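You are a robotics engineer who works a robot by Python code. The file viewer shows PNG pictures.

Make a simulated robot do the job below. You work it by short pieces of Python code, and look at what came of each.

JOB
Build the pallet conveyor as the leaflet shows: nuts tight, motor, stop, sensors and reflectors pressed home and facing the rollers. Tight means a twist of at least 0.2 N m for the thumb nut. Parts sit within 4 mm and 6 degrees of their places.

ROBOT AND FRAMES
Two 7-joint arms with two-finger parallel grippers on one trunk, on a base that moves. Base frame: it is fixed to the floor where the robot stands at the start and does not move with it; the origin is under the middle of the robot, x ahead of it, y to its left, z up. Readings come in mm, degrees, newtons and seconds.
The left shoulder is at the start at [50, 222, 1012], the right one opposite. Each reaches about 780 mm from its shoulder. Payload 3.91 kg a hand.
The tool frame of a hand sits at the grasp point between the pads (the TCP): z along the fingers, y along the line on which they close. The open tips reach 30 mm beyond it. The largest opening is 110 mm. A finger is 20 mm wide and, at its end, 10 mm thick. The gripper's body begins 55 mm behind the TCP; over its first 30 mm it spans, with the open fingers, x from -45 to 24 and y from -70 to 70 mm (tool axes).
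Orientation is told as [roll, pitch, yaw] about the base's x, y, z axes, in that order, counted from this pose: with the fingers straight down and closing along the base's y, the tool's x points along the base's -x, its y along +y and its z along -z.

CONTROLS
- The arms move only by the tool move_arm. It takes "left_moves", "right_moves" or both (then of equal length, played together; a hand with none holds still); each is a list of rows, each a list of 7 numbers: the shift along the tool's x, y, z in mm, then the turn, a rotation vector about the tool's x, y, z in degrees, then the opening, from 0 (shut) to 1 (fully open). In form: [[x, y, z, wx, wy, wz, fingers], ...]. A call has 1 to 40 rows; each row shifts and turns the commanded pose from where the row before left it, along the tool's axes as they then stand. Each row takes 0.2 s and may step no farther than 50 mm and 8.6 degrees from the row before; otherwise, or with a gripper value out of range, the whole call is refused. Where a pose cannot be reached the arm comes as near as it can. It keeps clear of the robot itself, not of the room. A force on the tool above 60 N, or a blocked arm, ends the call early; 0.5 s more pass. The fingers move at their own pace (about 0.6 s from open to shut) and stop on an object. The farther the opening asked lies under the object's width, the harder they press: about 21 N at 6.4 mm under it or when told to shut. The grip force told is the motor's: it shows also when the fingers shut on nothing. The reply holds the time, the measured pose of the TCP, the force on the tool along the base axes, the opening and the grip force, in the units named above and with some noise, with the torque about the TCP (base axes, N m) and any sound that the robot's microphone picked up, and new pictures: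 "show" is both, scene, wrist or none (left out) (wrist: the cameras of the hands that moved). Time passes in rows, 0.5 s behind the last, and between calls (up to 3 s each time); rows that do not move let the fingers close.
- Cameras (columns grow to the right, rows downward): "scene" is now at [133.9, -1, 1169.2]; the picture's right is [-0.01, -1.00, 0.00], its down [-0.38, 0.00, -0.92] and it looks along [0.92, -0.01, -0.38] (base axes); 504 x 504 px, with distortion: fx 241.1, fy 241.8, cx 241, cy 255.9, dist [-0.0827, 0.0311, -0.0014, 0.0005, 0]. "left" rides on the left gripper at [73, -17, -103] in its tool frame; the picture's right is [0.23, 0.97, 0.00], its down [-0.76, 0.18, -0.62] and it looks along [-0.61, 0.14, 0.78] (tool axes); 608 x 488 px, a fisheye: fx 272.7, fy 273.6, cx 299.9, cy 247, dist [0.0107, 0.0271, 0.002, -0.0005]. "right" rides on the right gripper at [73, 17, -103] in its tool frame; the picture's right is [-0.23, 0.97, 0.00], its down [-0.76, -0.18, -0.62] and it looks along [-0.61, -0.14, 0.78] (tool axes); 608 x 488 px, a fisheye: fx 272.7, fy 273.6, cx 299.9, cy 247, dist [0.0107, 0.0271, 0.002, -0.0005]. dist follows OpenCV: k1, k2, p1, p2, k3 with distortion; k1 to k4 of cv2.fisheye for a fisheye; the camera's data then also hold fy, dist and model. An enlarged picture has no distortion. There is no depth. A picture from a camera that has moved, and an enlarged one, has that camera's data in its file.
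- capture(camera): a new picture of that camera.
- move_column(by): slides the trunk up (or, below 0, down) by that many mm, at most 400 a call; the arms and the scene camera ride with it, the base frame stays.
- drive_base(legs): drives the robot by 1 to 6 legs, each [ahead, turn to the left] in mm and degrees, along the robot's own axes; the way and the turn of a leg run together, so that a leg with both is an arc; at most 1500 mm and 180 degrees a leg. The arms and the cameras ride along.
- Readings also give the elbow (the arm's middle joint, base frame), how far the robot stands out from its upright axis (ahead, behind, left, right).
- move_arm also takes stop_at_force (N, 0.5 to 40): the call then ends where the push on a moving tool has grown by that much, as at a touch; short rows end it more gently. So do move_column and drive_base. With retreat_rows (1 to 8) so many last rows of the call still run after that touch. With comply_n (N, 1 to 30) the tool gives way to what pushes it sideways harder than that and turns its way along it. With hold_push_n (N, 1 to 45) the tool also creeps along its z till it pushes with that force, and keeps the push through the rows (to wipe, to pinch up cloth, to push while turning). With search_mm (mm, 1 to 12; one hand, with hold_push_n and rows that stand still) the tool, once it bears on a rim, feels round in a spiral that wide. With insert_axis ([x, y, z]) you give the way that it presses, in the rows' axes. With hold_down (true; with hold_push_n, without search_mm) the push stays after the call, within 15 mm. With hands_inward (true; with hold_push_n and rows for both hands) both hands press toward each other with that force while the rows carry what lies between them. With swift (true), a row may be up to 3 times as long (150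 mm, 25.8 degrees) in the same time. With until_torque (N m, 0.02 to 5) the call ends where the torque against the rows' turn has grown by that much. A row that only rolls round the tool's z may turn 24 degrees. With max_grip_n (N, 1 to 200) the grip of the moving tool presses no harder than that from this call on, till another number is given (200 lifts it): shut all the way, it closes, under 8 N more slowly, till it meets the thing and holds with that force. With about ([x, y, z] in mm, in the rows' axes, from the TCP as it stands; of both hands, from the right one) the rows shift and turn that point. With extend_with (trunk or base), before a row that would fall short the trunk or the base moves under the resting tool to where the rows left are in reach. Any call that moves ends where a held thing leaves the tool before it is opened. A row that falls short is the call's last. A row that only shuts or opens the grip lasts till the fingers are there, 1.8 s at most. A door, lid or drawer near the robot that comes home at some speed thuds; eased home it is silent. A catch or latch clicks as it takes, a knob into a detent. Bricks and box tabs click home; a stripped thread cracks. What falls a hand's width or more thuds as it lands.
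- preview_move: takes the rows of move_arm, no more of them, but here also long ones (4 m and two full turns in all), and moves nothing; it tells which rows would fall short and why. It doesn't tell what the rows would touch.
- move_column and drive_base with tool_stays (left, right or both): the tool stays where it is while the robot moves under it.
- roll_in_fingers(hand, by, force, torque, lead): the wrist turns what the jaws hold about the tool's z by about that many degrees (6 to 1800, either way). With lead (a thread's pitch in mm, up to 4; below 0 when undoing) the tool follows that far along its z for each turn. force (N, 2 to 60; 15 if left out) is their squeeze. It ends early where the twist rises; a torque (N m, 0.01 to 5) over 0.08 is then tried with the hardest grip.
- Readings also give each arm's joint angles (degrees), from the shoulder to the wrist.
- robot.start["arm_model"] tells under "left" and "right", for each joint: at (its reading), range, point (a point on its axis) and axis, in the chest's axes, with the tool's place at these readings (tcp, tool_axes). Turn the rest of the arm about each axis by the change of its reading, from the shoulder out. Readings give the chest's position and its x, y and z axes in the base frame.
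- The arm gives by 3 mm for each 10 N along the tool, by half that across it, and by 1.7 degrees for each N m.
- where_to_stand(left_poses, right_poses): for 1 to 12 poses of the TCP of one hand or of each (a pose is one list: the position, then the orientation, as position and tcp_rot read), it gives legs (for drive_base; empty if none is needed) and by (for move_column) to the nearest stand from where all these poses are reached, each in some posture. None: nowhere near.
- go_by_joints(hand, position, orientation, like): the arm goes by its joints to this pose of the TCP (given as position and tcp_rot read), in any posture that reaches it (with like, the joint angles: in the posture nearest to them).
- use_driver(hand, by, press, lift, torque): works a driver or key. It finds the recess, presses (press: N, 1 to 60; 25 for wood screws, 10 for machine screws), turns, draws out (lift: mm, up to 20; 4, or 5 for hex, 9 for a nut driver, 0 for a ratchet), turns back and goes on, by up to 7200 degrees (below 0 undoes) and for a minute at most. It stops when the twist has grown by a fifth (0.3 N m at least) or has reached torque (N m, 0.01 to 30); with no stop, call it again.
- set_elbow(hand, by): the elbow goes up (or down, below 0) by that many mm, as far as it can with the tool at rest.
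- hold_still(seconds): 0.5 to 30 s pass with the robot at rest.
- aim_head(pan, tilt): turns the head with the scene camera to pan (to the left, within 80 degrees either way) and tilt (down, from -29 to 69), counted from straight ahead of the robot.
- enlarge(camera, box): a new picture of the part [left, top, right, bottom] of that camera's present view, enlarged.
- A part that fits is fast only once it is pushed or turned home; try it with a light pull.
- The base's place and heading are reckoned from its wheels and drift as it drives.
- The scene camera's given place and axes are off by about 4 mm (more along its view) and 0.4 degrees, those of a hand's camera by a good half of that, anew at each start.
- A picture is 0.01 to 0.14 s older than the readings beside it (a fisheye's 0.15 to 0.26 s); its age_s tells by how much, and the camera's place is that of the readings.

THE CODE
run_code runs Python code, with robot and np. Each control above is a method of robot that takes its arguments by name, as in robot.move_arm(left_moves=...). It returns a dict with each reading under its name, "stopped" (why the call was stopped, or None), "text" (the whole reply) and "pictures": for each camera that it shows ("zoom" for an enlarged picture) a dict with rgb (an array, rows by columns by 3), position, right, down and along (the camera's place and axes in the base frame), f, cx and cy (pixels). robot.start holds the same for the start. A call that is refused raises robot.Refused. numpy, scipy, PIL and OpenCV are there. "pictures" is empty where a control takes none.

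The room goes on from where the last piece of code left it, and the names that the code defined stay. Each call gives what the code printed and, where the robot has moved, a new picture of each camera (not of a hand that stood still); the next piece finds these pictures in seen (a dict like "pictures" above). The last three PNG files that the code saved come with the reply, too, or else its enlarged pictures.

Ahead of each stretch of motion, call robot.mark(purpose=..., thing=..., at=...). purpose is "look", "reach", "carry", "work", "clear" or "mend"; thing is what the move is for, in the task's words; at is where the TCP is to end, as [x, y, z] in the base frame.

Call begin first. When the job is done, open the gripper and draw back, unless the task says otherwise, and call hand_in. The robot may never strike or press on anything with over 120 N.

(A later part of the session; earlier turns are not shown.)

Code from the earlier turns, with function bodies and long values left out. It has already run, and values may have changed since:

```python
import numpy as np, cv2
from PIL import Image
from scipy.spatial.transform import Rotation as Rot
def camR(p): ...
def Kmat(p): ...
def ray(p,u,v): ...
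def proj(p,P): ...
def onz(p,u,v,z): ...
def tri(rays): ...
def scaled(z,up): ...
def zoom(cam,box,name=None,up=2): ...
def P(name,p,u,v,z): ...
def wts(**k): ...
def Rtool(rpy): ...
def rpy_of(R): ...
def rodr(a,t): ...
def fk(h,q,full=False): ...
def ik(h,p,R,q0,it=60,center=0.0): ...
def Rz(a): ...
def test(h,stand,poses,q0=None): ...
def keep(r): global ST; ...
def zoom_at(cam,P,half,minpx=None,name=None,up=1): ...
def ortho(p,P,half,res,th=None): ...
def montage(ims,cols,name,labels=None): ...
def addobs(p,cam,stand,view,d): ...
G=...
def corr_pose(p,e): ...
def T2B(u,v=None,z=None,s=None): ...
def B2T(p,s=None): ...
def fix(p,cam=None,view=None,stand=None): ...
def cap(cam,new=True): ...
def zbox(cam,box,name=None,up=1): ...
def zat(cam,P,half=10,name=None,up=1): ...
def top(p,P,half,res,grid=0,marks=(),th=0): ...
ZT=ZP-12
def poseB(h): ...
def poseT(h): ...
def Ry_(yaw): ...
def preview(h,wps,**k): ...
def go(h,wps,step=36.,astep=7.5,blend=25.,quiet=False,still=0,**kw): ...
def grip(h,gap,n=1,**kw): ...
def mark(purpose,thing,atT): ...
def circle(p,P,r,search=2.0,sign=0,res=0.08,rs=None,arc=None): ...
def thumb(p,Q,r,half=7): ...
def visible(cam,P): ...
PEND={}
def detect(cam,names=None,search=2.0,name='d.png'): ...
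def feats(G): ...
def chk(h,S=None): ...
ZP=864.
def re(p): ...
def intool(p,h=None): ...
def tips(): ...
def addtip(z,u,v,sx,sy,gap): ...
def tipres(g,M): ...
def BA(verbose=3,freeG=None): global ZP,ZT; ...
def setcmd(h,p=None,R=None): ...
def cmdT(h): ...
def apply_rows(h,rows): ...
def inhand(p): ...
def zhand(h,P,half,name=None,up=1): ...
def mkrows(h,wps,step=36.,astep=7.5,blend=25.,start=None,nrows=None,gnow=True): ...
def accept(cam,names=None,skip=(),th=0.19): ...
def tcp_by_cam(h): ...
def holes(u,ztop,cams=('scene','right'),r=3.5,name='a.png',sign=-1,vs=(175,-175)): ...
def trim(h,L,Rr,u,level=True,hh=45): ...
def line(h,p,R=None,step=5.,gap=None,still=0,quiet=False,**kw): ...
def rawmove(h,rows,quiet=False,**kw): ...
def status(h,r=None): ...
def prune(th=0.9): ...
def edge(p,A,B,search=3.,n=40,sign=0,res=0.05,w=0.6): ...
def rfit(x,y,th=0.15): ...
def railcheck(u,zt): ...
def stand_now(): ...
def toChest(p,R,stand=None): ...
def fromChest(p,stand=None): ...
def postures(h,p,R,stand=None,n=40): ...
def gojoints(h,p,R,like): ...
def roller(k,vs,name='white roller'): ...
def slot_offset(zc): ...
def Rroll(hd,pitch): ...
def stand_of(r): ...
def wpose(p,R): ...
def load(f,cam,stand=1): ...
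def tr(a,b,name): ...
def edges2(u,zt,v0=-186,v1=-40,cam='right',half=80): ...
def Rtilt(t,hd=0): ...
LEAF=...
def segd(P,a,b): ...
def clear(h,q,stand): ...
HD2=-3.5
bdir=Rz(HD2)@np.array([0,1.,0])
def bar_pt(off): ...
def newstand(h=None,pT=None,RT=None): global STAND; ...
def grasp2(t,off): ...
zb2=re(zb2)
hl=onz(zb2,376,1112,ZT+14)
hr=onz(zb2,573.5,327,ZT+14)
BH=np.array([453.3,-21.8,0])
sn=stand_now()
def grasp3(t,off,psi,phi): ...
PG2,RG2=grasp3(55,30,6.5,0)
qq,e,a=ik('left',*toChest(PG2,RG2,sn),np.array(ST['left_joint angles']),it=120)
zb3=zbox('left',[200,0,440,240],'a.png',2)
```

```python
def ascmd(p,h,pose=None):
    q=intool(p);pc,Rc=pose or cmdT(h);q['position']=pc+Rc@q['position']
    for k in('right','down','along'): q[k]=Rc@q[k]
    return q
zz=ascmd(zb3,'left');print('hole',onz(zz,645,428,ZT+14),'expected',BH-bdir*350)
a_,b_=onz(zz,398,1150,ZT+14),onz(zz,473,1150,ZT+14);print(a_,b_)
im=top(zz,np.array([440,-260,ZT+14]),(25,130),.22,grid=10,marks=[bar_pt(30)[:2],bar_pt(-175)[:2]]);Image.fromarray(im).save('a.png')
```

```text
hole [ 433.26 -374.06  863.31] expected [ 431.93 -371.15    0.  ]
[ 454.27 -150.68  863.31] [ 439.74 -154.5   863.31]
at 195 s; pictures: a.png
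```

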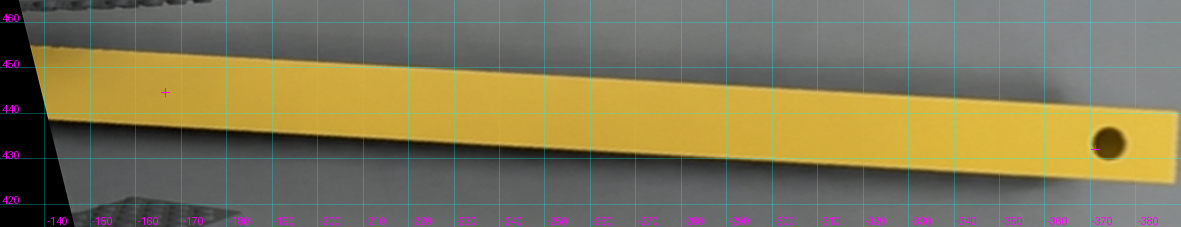

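```python
PG2=PG2+[0.6,0,0.3]
r=line('left',PG2+[0,0,14],step=12,quiet=True)
r=line('left',PG2,step=4,stop_at_force=5)
if not r['stopped']:
    r=grip('left',0,n=2)
    mark('carry','second yellow guide bar',[55,30,935])
    r=go('left',[(PG2+[0,5,32],None)],step=12,still=3)
    cap('left');zb4=zbox('left',[200,0,440,240],'a.png',2)
```

```text
left T [ 443.85 -148.63  878.  ] rpy [-0.1  55.1  92.67] meas-cmd [-0.23 -0.58 -0.28] [-0.1  -0.06 -0.25] 
   F [0.2, -0.4, 0.0] M [0.0, 0.0, -0.02] gap 34.5 0.0 q [ 73.  84. -91.  28. -19.  63. -84.] elb [ 165.  101. 1030.] cz 1046.7 t 197.5
  > stops so far: 2
left T [ 443.75 -148.61  878.  ] rpy [-0.1  55.1  92.67] meas-cmd [-0.33 -0.57 -0.28] [-0.1  -0.06 -0.25] 
   F [0.7, -0.2, 0.5] M [-0.04, 0.05, -0.01] gap 15.3 20.8 q [ 73.  84. -91.  28. -19.  63. -84.] elb [ 165.  101. 1030.] cz 1046.7 t 198.3
  > stops so far: 2
left T [ 444.17 -141.99  909.4 ] rpy [-0.2  54.9  92.67] meas-cmd [ 0.09  1.06 -0.88] [ 0.11 -0.11 -0.16] 
   F [0.0, 0.4, -0.8] M [0.04, 0.02, 0.0] gap 15.3 21.0 q [ 79.  87. -88.  32. -30.  65. -78.] elb [ 164.  109. 1042.] cz 1046.7 t 200.0
  > stops so far: 2
at 200 s; pictures: scene, left, a.png
```

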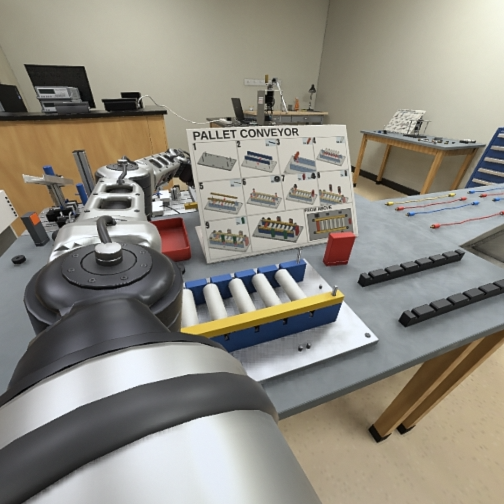

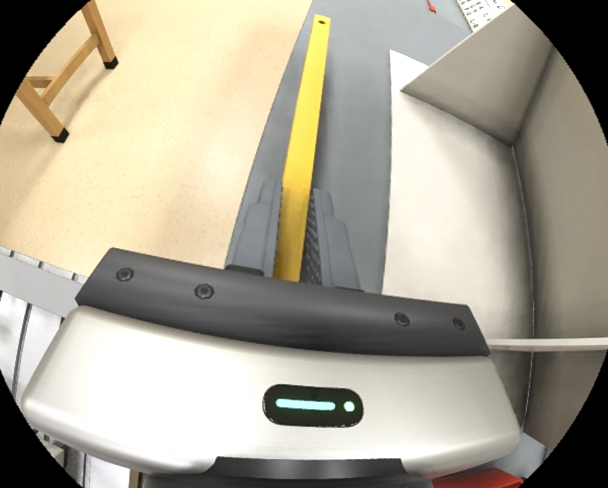

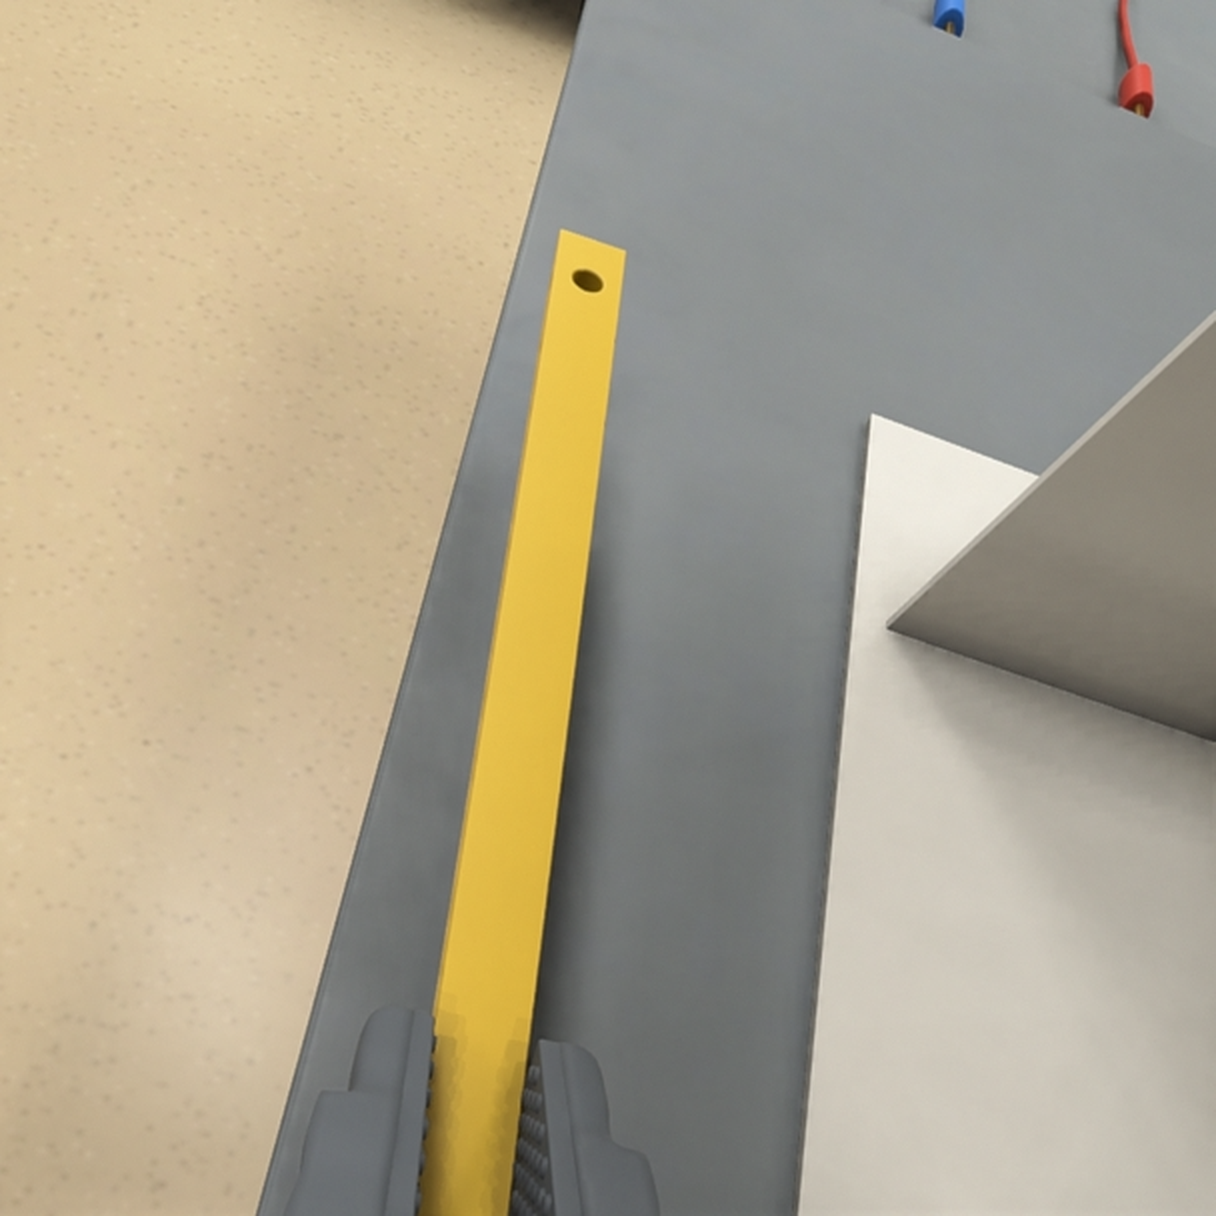

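```python
zz=ascmd(zb4,'left');p,R=cmdT('left');h_=onz(zz,587.5,280.5,ZT+14+32.3);print(h_,R.T@(h_-p),np.linalg.norm((h_-p)[:2]))
HOLE2=R.T@(h_-p)
RB=Rtilt(55,0)
w=[([432,-100,1000],RG2),([398,-40,1175],RB),([255,0,1175],RB),([175,45,1070],RB)]
preview('left',w,step=30,blend=35)
rows,path=mkrows('left',w,step=30,blend=35);q=np.array(ST['left_joint angles']);m=[]
for p_,R_ in path:
    q,e,a=ik('left',*toChest(p_,R_),q);c=clear('left',q,stand_now())
    b0=p_+R_@HOLE2*1.08;b1=p_+R_@np.array([-10,0,25]);m.append((c['fore'],c['wrist'],round(segd(LEAF,b0,b1)-18)))
print(m,np.round(q))
```

```text
[ 457.78 -369.33  895.61] [118.01  -1.84 194.11] 226.7019677538097
22 rows: every row is in reach
[(38, 41, 87), (45, 45, 85), (52, 51, 83), (57, 56, 84), (60, 47, 85), (66, 39, 87), (74, 33, 89), (81, 29, 84), (86, 32, 70), (94, 42, 63), (104, 48, 56), (117, 46, 42), (135, 40, 24), (153, 42, 19), (169, 51, 32), (183, 61, 49), (194, 68, 61), (201, 75, 66), (206, 84, 70), (213, 94, 75), (220, 100, 78), (223, 103, 79)] [128. 135. -62. 115. -65. 102. -21.]
at 200 s; pictures: scene
```

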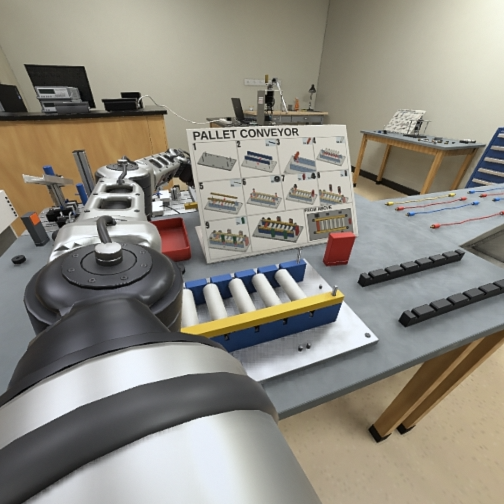

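```python
w=[([432,-100,1000],RG2),([398,-40,1190],RB),([250,0,1190],RB),([175,45,1075],RB)]
preview('left',w,step=28,blend=35)
r=go('left',w,step=28,blend=35,still=2)
cap('left');zb5=zbox('left',[200,0,440,240],'a.png',2)
```

```text
24 rows: every row is in reach
left T [ 174.98   45.17 1075.5 ] rpy [-0.1  55.2  90.07] meas-cmd [-0.02  0.17  0.5 ] [-0.2  -0.06  0.15] 
   F [0.2, -0.5, -0.7] M [0.06, 0.01, 0.01] gap 15.3 21.1 q [113. 141. -60. 114. -57.  90. -26.] elb [ 32. 336. 970.] cz 1047.0 t 206.4
  > stops so far: 2
at 206 s; pictures: scene, left, a.png
```

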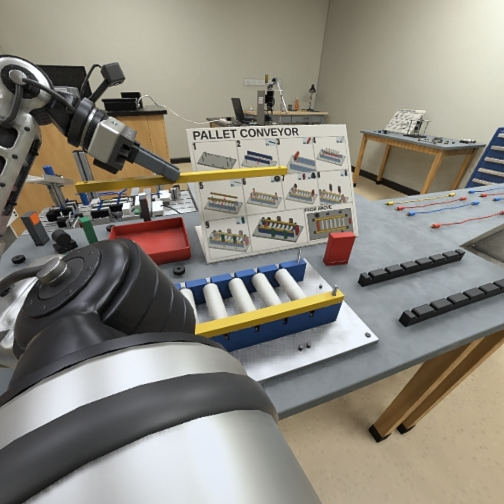

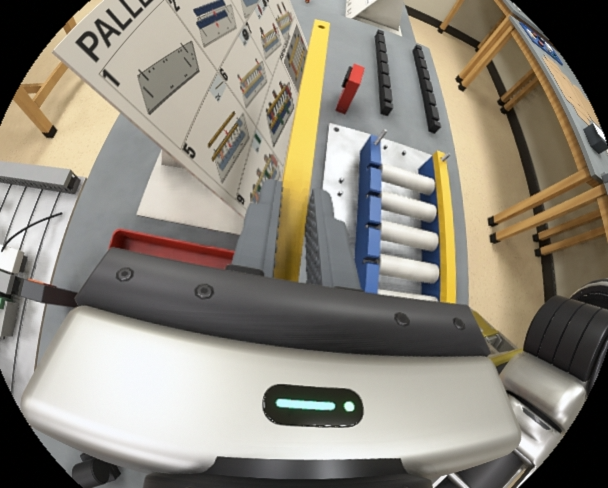

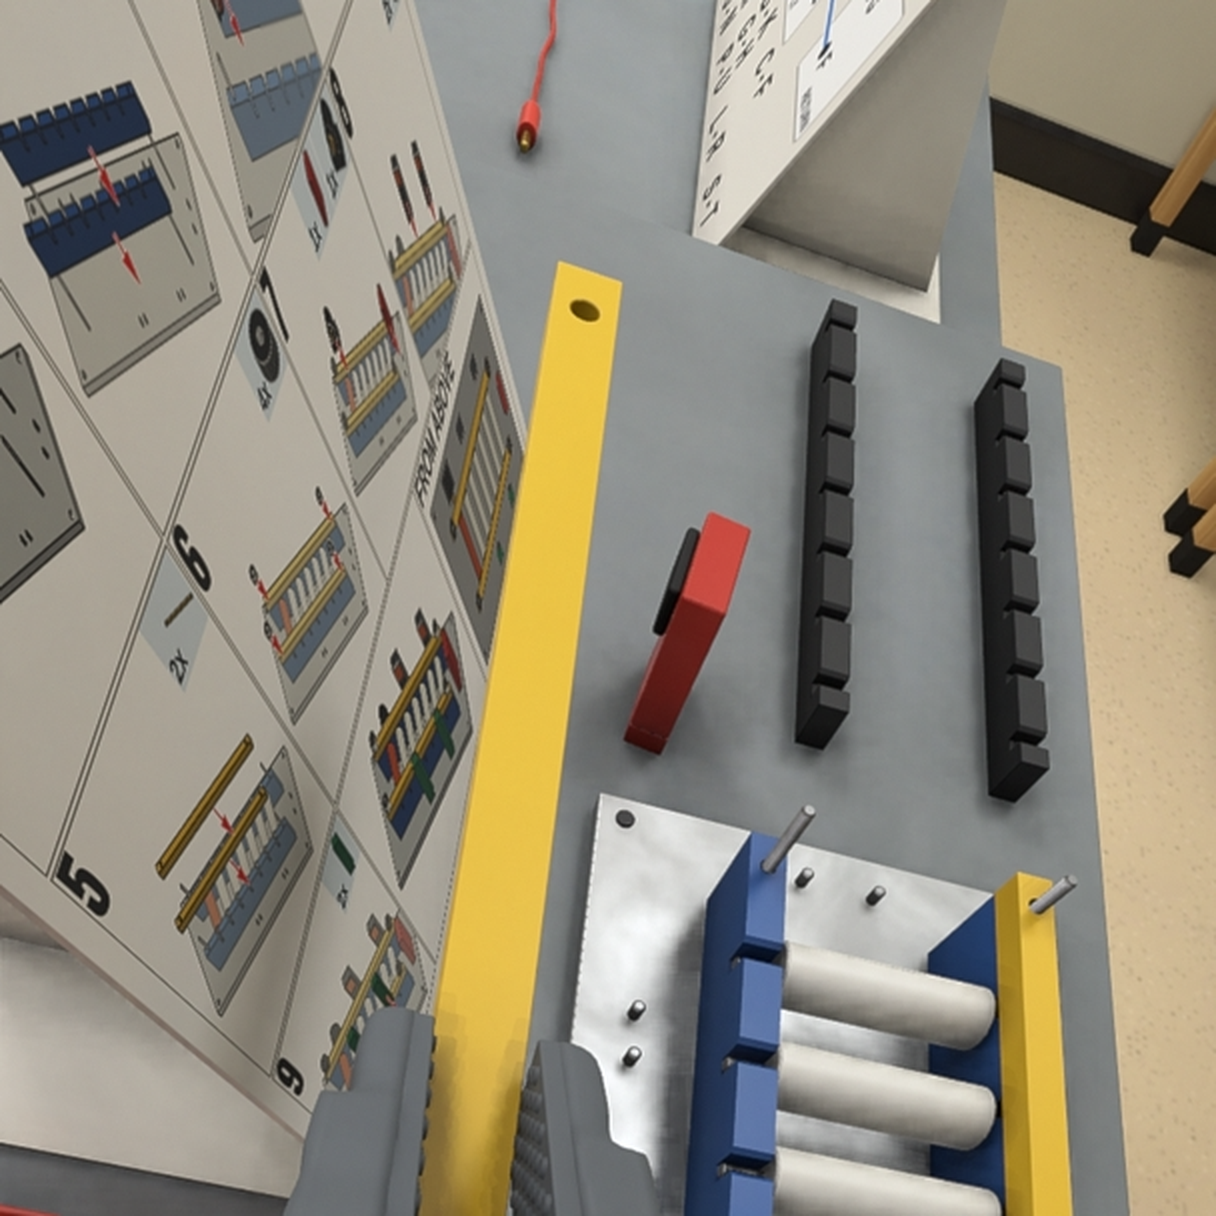

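```python
pT,RT=cmdT('left')
r=keep(robot.move_column(by=110,tool_stays='left'));status('left',r)
if B2T(ST['left_elbow'])[2]>1010 and not r['stopped']:
    r=keep(robot.drive_base(legs=[[0,68]],tool_stays='left'));status('left',r)
    newstand('left',pT,RT);setcmd('left');setcmd('right');print(np.round(stand_now(),1))
    r=keep(robot.aim_head(pan=0,tilt=52))
    for c in('scene','left','right'): cap(c)
    detect('scene',search=6,name='b.png');print({n:(round(v[2],2),v[3][:2]) for n,v in PEND['scene'].items() if v[2]>.17})
    zb6=zbox('left',[200,0,440,240],'a.png',2)
```

```text
left T [ 175.14   45.55 1074.9 ] rpy [-0.1  55.   90.07] meas-cmd [ 0.14  0.55 -0.1 ] [ 0.   -0.06  0.15] 
   F [0.0, 0.8, -1.4] M [0.04, 0.0, 0.01] gap 15.3 21.0 q [147. 147. -76. 120. -77. 107. -30.] elb [ 21. 261. 942.] cz 1143.0 t 208.5
  > left hand out of reach, approached as far as the arm can: row 1
  > stops so far: 2
at 209 s; pictures: scene, right
```

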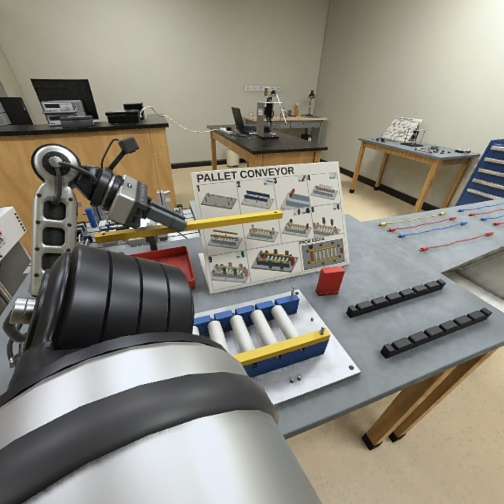

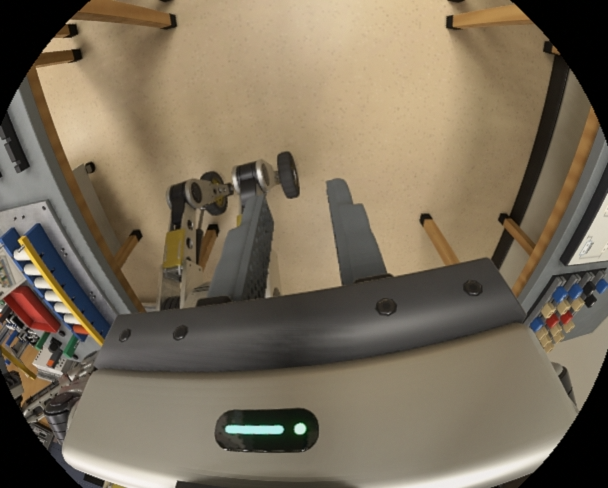

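```python
mark('carry','second yellow guide bar',[136,321,1075])
r=keep(robot.drive_base(legs=[[0,30]]));setcmd('left');setcmd('right');status('left',r);print(np.round(stand_now(),1))
q=np.array(ST['left_joint angles']);p,R=cmdT('left')
# the elbow's circle, to see which way is up
pc,Rc=toChest(p,R)
for k in range(14):
    pp,RR,pts,axs=fk('left',q,True);J=np.r_[np.cross(axs,pp-pts).T/200,axs.T];nul=np.linalg.svd(J)[2][-1]
    dz=fk('left',q+nul,True)[2][3][2]-pts[3][2]
    print(np.round(q),np.round(fromChest(pts[3])));q,e,a=ik('left',pc,Rc,q+np.sign(dz)*nul*12)
```

```text
left T [ 136.68  316.9  1075.5 ] rpy [ -0.1   55.2  119.37] meas-cmd [-0. -0.  0.] [ 0. -0.  0.] 
   F [-0.5, 0.3, -1.1] M [0.04, 0.01, 0.02] gap 15.3 21.3 q [148. 147. -76. 120. -77. 108. -30.] elb [-98. 427. 946.] cz 1145.0 t 210.6
  > stops so far: 2
[-359.4  108.9  -50.7 1145. ]
[148. 147. -76. 120. -77. 108. -30.] [-100.  426.  946.]
[147. 147. -77. 120. -77. 107. -30.] [-102.  427.  946.]
[147. 147. -77. 120. -77. 107. -30.] [-102.  427.  946.]
[147. 147. -77. 120. -77. 107. -30.] [-102.  427.  946.]
[147. 147. -77. 120. -77. 107. -30.] [-102.  427.  946.]
[147. 147. -77. 120. -77. 107. -30.] [-102.  427.  946.]
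[147. 147. -77. 120. -77. 107. -30.] [-102.  427.  946.]
[147. 147. -77. 120. -77. 107. -30.] [-102.  427.  946.]
[147. 147. -77. 120. -77. 107. -30.] [-102.  427.  946.]
[147. 147. -77. 120. -77. 107. -30.] [-102.  427.  946.]
[147. 147. -77. 120. -77. 107. -30.] [-102.  427.  946.]
[147. 147. -77. 120. -77. 107. -30.] [-102.  427.  946.]
[147. 147. -77. 120. -77. 107. -30.] [-102.  427.  946.]
[147. 147. -77. 120. -77. 107. -30.] [-102.  427.  946.]
at 211 s; pictures: scene, right, left
```

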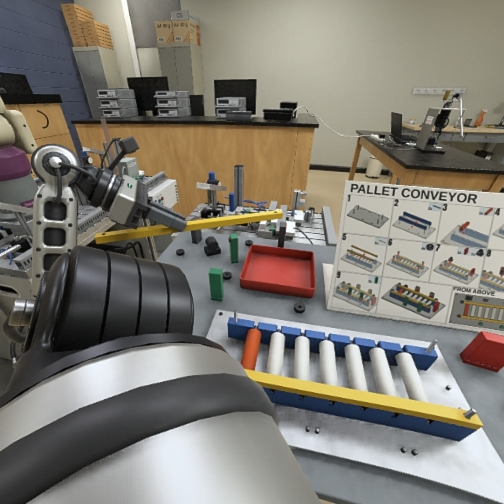

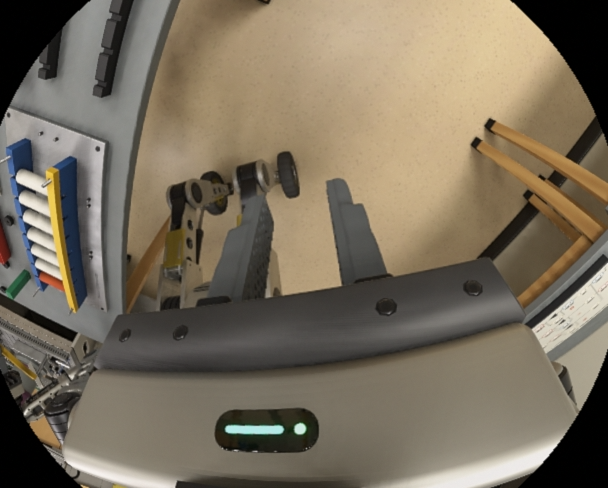

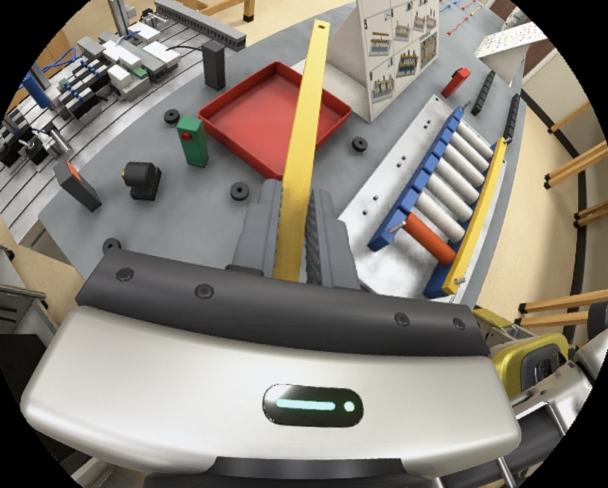

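```python
q0=np.array(ST['left_joint angles']);sn=stand_now();RB=Rtilt(55,0)
for tgt,seed in(([150,90,1075],[90,115,-75,118,-55,70,-25]),([150,90,1075],[100,115,-85,118,-55,70,-25])):
    q1,e,a=ik('left',*toChest(tgt,RB),seed);print(np.round(q1),e,a)
    for t in np.linspace(0,1,7):
        p_,R_,pts,_=fk('left',q0+(q1-q0)*t,True);p_=fromChest(p_);R_=Rz(sn[2])@R_
        print('  tcp',np.round(p_),'ends',np.round(p_+R_@HOLE2*1.07),np.round(p_+R_@(HOLE2-365*np.array([.574,0,.819]))),'elbow',np.round(fromChest(pts[3])))
```

```text
[ 95. 117. -85. 124. -54.  54. -41.] 0.0004901470241531344 0.00021031560761457024
  tcp [ 136.  318. 1077.] ends [ 258.  108. 1062.] [  69.  439. 1062.] elbow [-100.  426.  946.]
  tcp [ 149.  290. 1101.] ends [ 253.   71. 1083.] [  94.  417. 1087.] elbow [-96. 452. 980.]
  tcp [ 158.  254. 1115.] ends [ 240.   26. 1095.] [ 117.  386. 1104.] elbow [ -88.  471. 1016.]
  tcp [ 163.  213. 1119.] ends [ 222.  -22. 1097.] [ 135.  349. 1109.] elbow [ -75.  483. 1052.]
  tcp [ 163.  170. 1114.] ends [ 200.  -69. 1092.] [ 148.  308. 1103.] elbow [ -59.  487. 1085.]
  tcp [ 159.  128. 1098.] ends [ 176. -113. 1079.] [ 154.  267. 1086.] elbow [ -39.  484. 1113.]
  tcp [ 150.   90. 1075.] ends [ 152. -153. 1059.] [ 152.  228. 1060.] elbow [ -18.  475. 1136.]
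[104. 117. -90. 124. -57.  57. -38.] 9.381950199509141e-05 4.782659786954906e-05
  tcp [ 136.  318. 1077.] ends [ 258.  108. 1062.] [  69.  439. 1062.] elbow [-100.  426.  946.]
  tcp [ 150.  288. 1098.] ends [ 254.   69. 1082.] [  95.  415. 1084.] elbow [-93. 449. 977.]
  tcp [ 160.  251. 1111.] ends [ 242.   23. 1093.] [ 118.  383. 1099.] elbow [ -83.  466. 1008.]
  tcp [ 165.  210. 1115.] ends [ 225.  -24. 1095.] [ 136.  346. 1103.] elbow [ -69.  476. 1039.]
  tcp [ 165.  168. 1110.] ends [ 203.  -71. 1089.] [ 148.  306. 1098.] elbow [ -53.  481. 1069.]
  tcp [ 160.  128. 1096.] ends [ 178. -114. 1077.] [ 154.  266. 1083.] elbow [ -35.  479. 1095.]
  tcp [ 150.   90. 1075.] ends [ 152. -153. 1059.] [ 152.  228. 1060.] elbow [ -15.  473. 1117.]
at 211 s; pictures: none, as the robot has not moved
```

```python
mark('carry','second yellow guide bar',[150,90,1075])
r=gojoints('left',[150,90,1075],RB,[95,117,-85,124,-54,54,-41])
if B2T(ST['left_elbow'])[2]>1080 and not r['stopped']:
    pT,RT=poseT('left')
    r=keep(robot.drive_base(legs=[[0,38]],tool_stays='left'));status('left',r)
    newstand('left',pT,RT);setcmd('left');setcmd('right');print(np.round(stand_now(),1))
    r=keep(robot.aim_head(pan=0,tilt=52))
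    for c in('scene','left','right'): cap(c)
    detect('scene',search=8,name='b.png');print({n:(round(v[2],2),v[3][:2]) for n,v in PEND['scene'].items() if v[2]>.17})
    zb6=zbox('left',[200,0,440,240],'a.png',2)
```

```text
left T [ 150.84   90.65 1075.1 ] rpy [ 0.3  55.1  90.37] meas-cmd [0.84 0.65 0.1 ] [-0.1   0.17  0.13] 
   F [-0.6, 0.5, -0.7] M [0.04, -0.01, -0.02] gap 15.3 21.4 q [ 95. 117. -85. 124. -53.  54. -41.] elb [ -19.  474. 1138.] cz 1145.8 t 212.9
  > stops so far: 2
left T [ 149.06   77.15 1075.  ] rpy [ 0.3  54.9  88.97] meas-cmd [ -0.94 -12.85   0.  ] [ 0.1   0.17 -1.27] 
   F [0.3, -0.8, -1.2] M [0.09, 0.02, -0.02] gap 15.3 20.8 q [ 89.  50. -82.  97. -57.  51. -41.] elb [  -4.  473. 1149.] cz 1150.3 t 219.2
  > stops so far: 2
stand 5 [688.98 -46.     8.23]
[-357.5  110.9  -12.7 1150.3]
{'sFL': (np.float64(0.5), array([1.02, 0.42])), 'tFL': (np.float64(0.21), array([0.58, 0.29])), 'sFR': (np.float64(0.41), array([-0.8 ,  0.58])), 'tFR': (np.float64(0.34), array([-0.54,  0.35])), 'sBL': (np.float64(0.4), array([ 0.83, -0.41])), 'tBL': (np.float64(0.18), array([ 0.67, -0.16])), 'sBR': (np.float64(0.17), array([-0.07, -1.24])), 'tBR': (np.float64(0.26), array([-0.45, -0.13])), 's1a': (np.float64(0.21), array([-8.21,  7.62])), 'r1a': (np.float64(0.29), array([0.32, 0.19])), 'r1b': (np.float64(0.29), array([0.22, 0.19])), 's2a': (np.float64(0.19), array([-6.37, -4.13])), 'r2a': (np.float64(0.24), array([-0.38,  0.29])), 'r2b': (np.float64(0.23), array([-0.29,  0.51])), 'st1': (np.float64(0.24), array([-0.89, -0.03])), 'st2': (np.float64(0.18), array([-6.62, -2.53]))}
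at 221 s; pictures: scene, right, left, b.png, a.png
```

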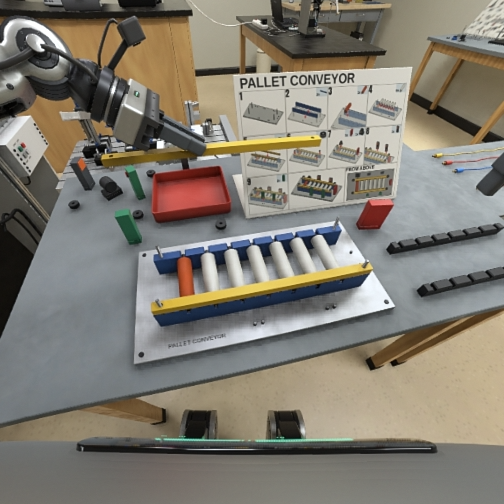

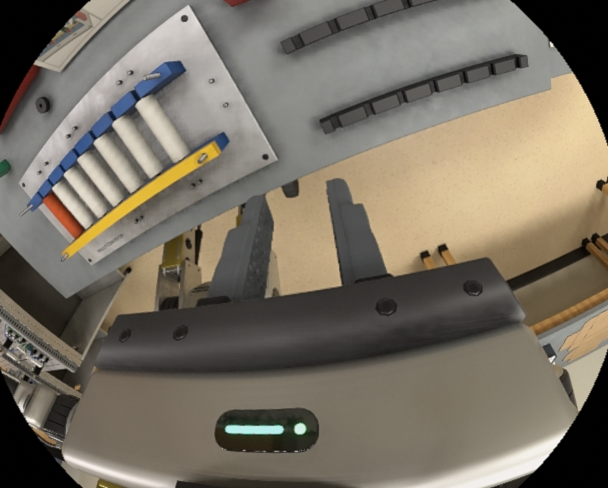

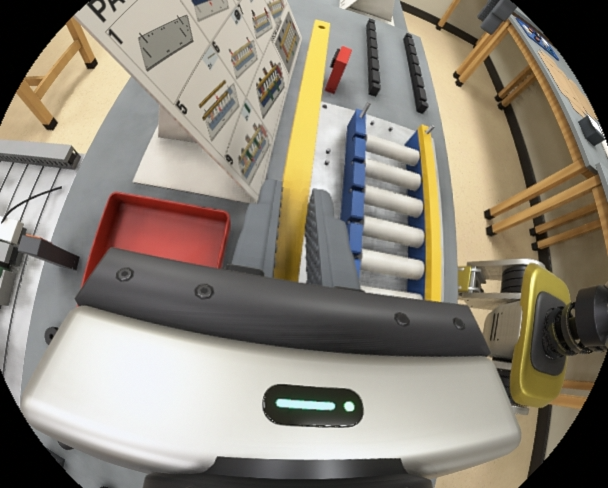

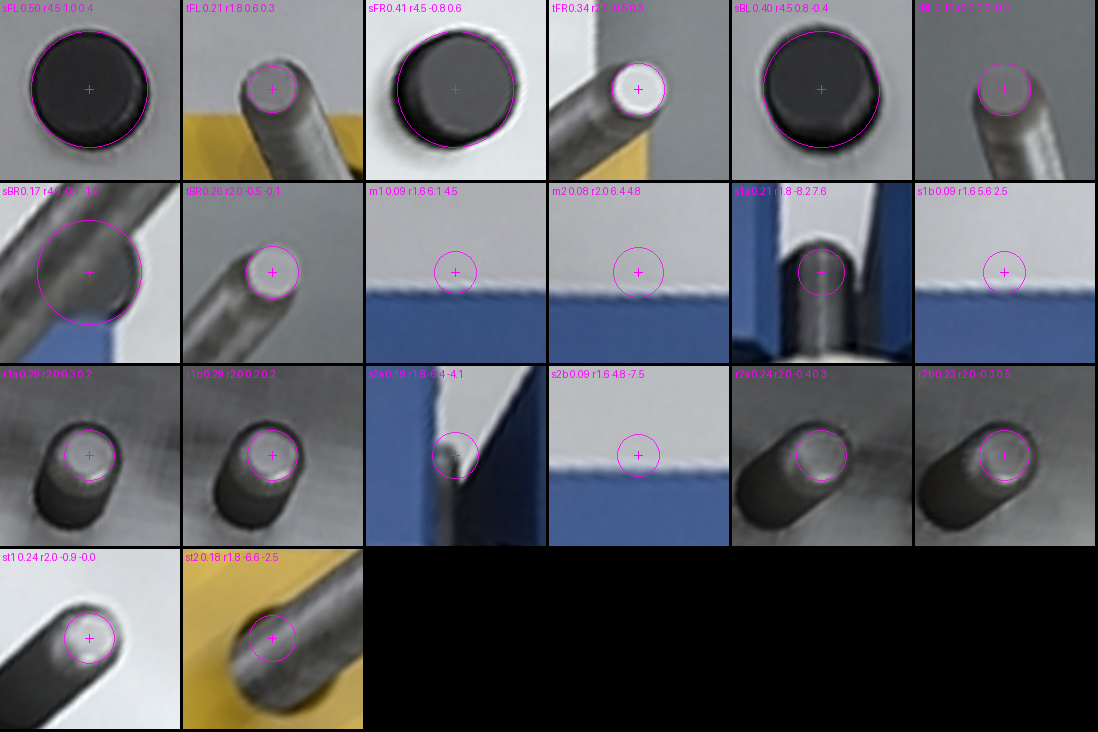

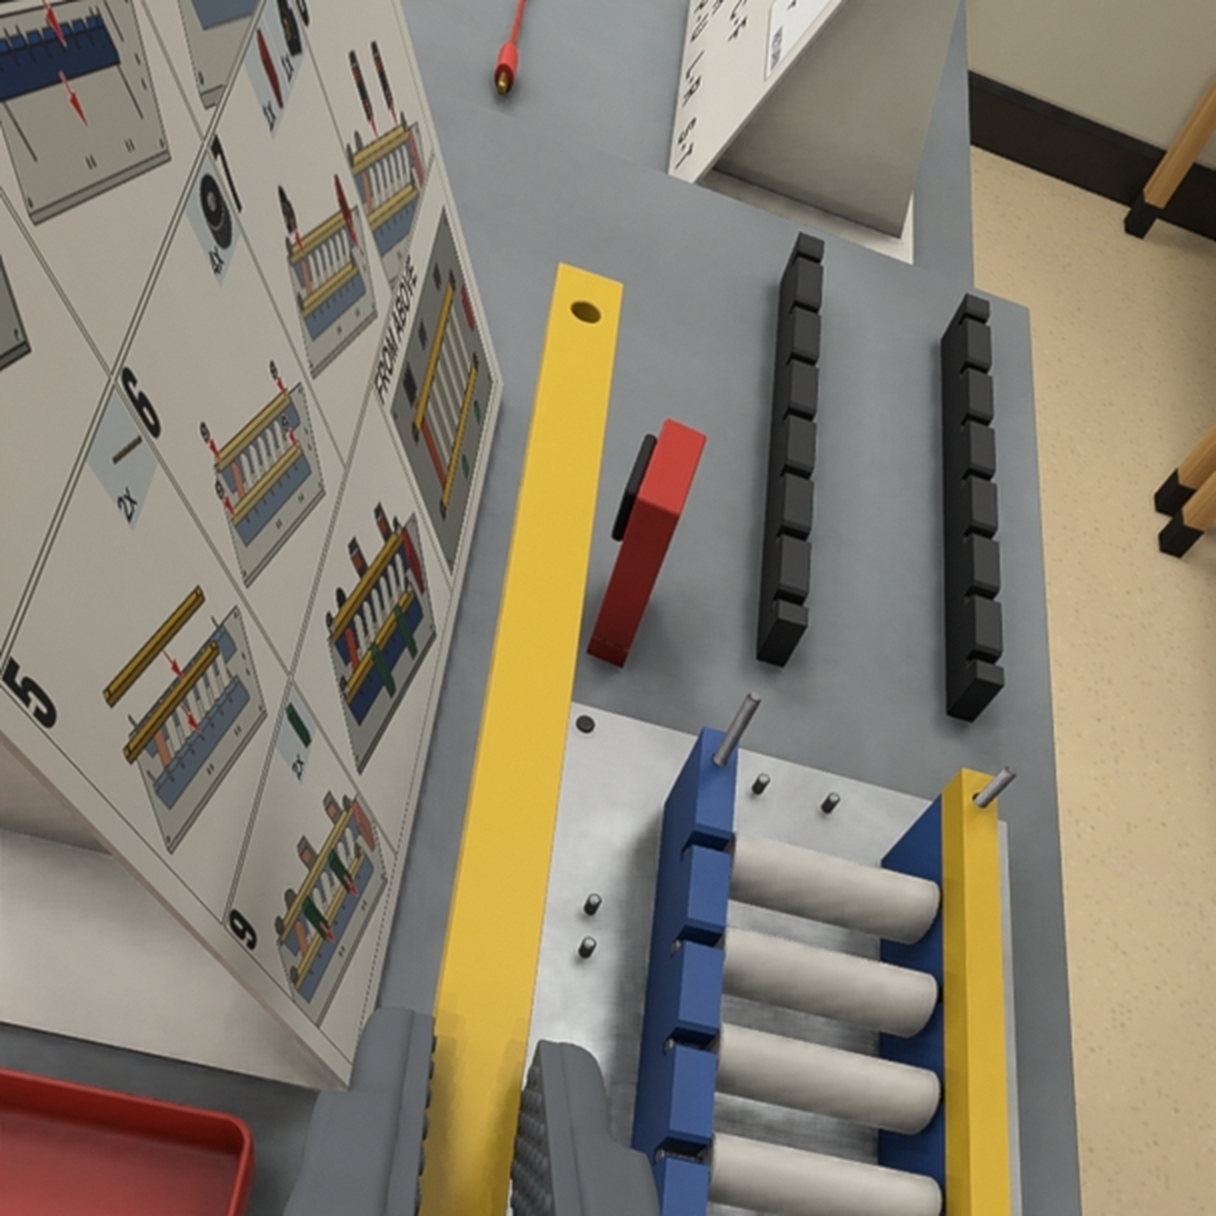

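```python
SC=['sFL','sFR','sBL','tBL','tFL','tFR','tBR','r1a','r1b','r2a','r2b','st1']
accept('scene',names=SC,th=.17);BA(1)
detect('left',search=4,name='b.png');detect('right',search=3,name='c.png')
zs7=zbox('scene',[85,110,200,225],'a.png',2);zs8=zbox('scene',[270,100,354,184],None,2)
```

```text
{'H': 76.95, 'hp': 7.67, 'tw': 9.78, 'pb': 1.07, 'tz': 29.73} ZP 861.31 0.61 stand 5 [689.14 -45.99   8.02] [0.82 1.   0.09]
s60 [ 0.   -0.05 -0.03  0.    0.   -0.  ] [0.11 0.17 0.12 0.07 0.03 0.06 0.11 0.19 0.17 0.12 0.13 0.18]
at 221 s; pictures: b.png, c.png, a.png
```

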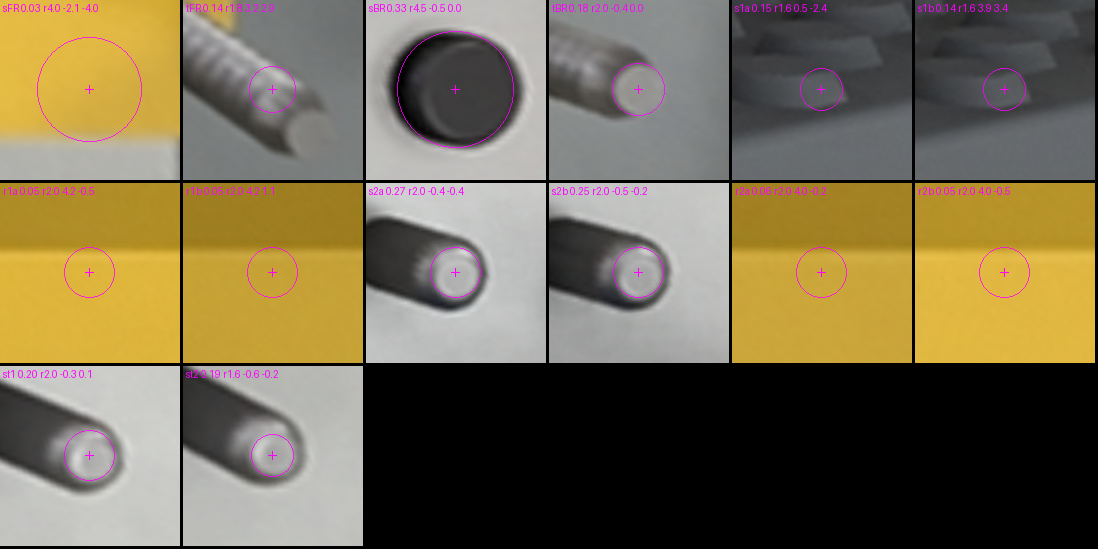

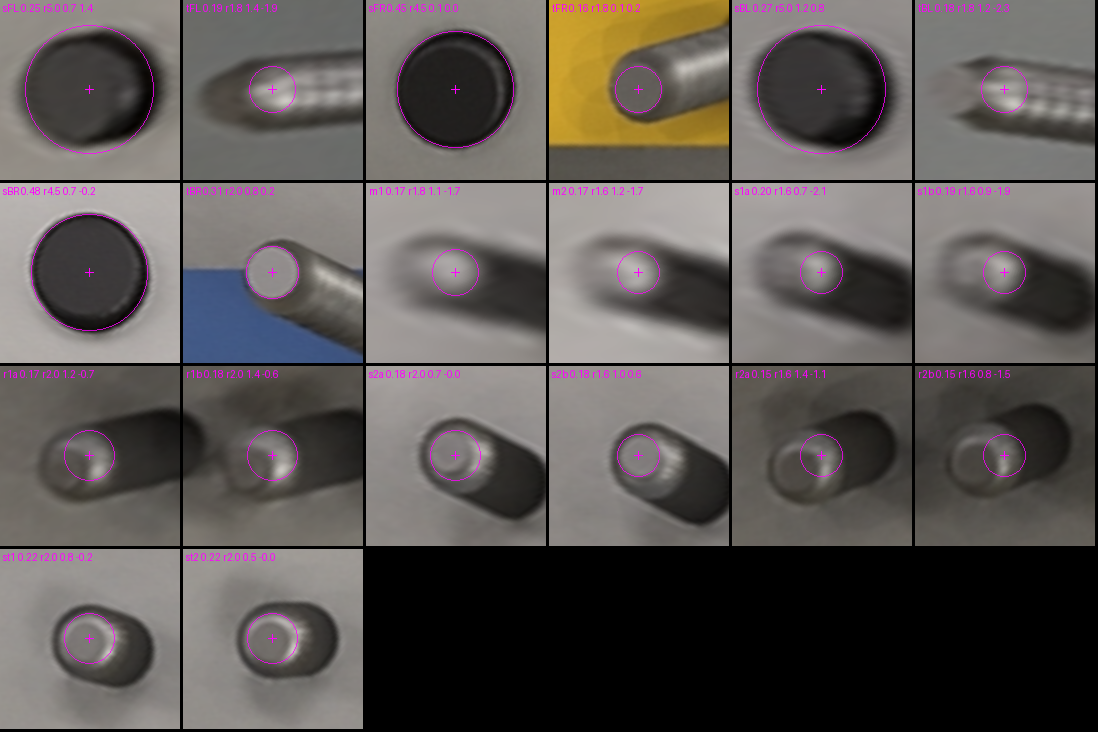

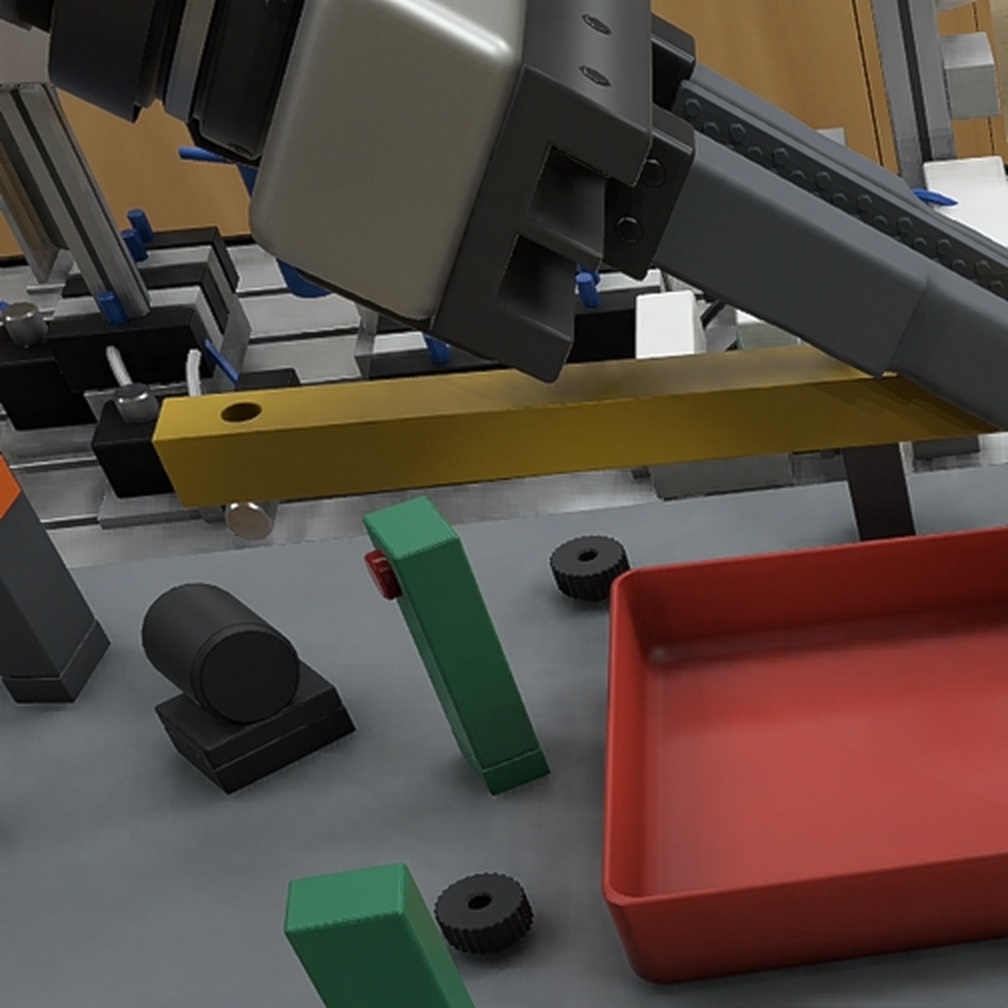

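```python
accept('left',names=['sBR','tBR','s2a','s2b','st1','st2'],th=.17);accept('right',names=['sFR','tFR','sBR','tBR','s2a','st1','st2','sBL','sFL'],th=.15);BA(2);prune()
pc_,Rc_=tcp_by_cam('left');setcmd('left',pc_,Rc_)
zb6,zs7,zs8=re(zb6),re(zs7),re(zs8)
o,d=ray(zb6,585,312);best=None
for z_ in np.arange(1050,1064,1.):
    P_=o+d*(z_-o[2])/d[2];Q,s,rr=circle(zs8,P_,3.5,2,0)
    if best is None or s>best[0]: best=(s,Q)
HR,e=tri([(o,d),ray(zs8,*proj(zs8,best[1])[0])]);print(HR,e,best[0])
print('R in tool',Rc_.T@(HR-pc_))
o,d=ray(zs7,241,411)
for z_ in(1060,1062,1064,1066,1068):
    P_=o+d*(z_-o[2])/d[2];print(P_,np.linalg.norm(P_-HR),Rc_.T@(P_-pc_))
```

```text
{'H': 76.96, 'hp': 7.67, 'tw': 9.78, 'pb': 1.07, 'tz': 29.73} ZP 861.38 0.59 stand 5 [689.18 -46.24   8.  ] [0.57 0.61 0.07]
l61 [-0.25  0.03 -0.25  0.01 -0.01 -0.01] [0.1  0.08 0.16 0.05 0.14 0.13]
r62 [ 0.1  -0.26  0.93 -0.01  0.01 -0.02] [0.13 0.1  0.22 0.09 0.04 0.13 0.2  0.31 0.11]
TCP by camera [ 150.45   92.08 1073.76] [ 0.29 54.87 90.51] cmd [ 150.32   91.51 1075.  ]
[ 152.44 -132.7  1054.31] [0.25, 0.25] 0.30644795345057435
R in tool [113.44  -0.98 195.03]
[ 154.92  218.78 1060.  ] 351.5340047746684 [-84.14  -5.1  -95.7 ]
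[ 150.89  217.48 1062.  ] 350.2601365593961 [-81.77  -1.06 -95.79]
[ 146.86  216.17 1064.  ] 349.0445379732614 [-79.4    2.98 -95.88]
[ 142.83  214.86 1066.  ] 347.88781983852033 [-77.04   7.03 -95.97]
[ 138.79  213.56 1068.  ] 346.7905713419853 [-74.67  11.07 -96.06]
at 221 s; pictures: none, as the robot has not moved
```

```python
hRt=np.array([113.44,-0.98,195.03]);hLt=np.array([-80.7,0.7,-95.8])
a=(hRt-hLt)/np.linalg.norm(hRt-hLt);up=np.cross([0,1,0],a);up/=np.linalg.norm(up);up*=np.sign(up[0])
M=np.array([np.cross(-a,up),-a,up])   # rows: table u, v, z in tool axes
RP=M;print(np.linalg.det(M),rpy_of(RP))
HT=ZP+G['H'];pP=np.array([55,0,HT+21])-RP@((hRt+hLt)/2);print(pP)
mark('carry','second yellow guide bar',pP-[0,0,39])
preview('left',[(pP+[0,0,50],RP),(pP-[0,0,42],RP)])
r=go('left',[(pP+[0,0,45],RP),(pP,RP)],step=24,still=3)
for c in('scene','left','right'): cap(c)
detect('scene',names=SC,search=2,name='b.png');accept('scene',skip=['tBL','tBR'],th=.17)
detect('right',names=['sFR','tFR','sBR','s2a','st1','st2','sBL','sFL'],search=2,name='b.png');accept('right',th=.17)
detect('left',names=['sBR','tFR','s2a','s2b','st1','st2','s1a','s1b'],search=2,name='c.png');accept('left',th=.18)
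BA(3);prune()
Hs=holes(55,HT+21,cams=('scene','right','left'),r=3.5,sign=0)
```

```text
0.9999999999999999 [ 0.   56.28 89.72]
[ 55.1   50.35 973.27]
8 rows: every row is in reach
left T [ 55.86  50.25 975.3 ] rpy [-0.3 56.3 89.5] meas-cmd [ 0.76 -0.1   2.03] [-0.03 -0.17  0.03] 
   F [-0.3, 0.7, -0.8] M [0.06, -0.02, 0.02] gap 15.3 20.4 q [ 81.  51. -94. 116. -80.  28. -25.] elb [ -18.  483. 1120.] cz 1152.7 t 223.4
  > stops so far: 2
{'H': 76.95, 'hp': 7.66, 'tw': 9.78, 'pb': 1.05, 'tz': 29.76} ZP 861.38 0.56 stand 5 [689.13 -46.23   8.02] [0.43 0.44 0.06]
s63 [ 0.06 -0.08 -0.04  0.01  0.01  0.  ] [0.05 0.13 0.04 0.15 0.13 0.2  0.15 0.08 0.13 0.1 ]
r65 [ 0.01 -0.03  0.92  0.    0.04 -0.02] [0.19 0.07 0.18 0.23 0.15 0.08]
l64 [-0.4  -0.25 -0.19 -0.01 -0.01  0.03] [0.13 0.05 0.06 0.08 0.13 0.1  0.09]
scene 175 [ 54.98 174.78 959.34] 0.4 3.5
right 175 [ 57.92 174.02 959.34] 0.15 3.3
  tri (array([ 57.64, 175.62, 957.8 ]), [0.84, 0.84])
scene -175 [  55.01 -175.41  959.34] 0.37 3.5
right -175 [  54.75 -174.45  959.34] 0.34 3.5
left -175 [  54.24 -176.88  959.34] 0.31 3.5
  tri (array([  54.4 , -174.9 ,  960.16]), [0.17, 0.13, 0.14])
at 223 s; pictures: scene, left, b.png, c.png, a.png
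```

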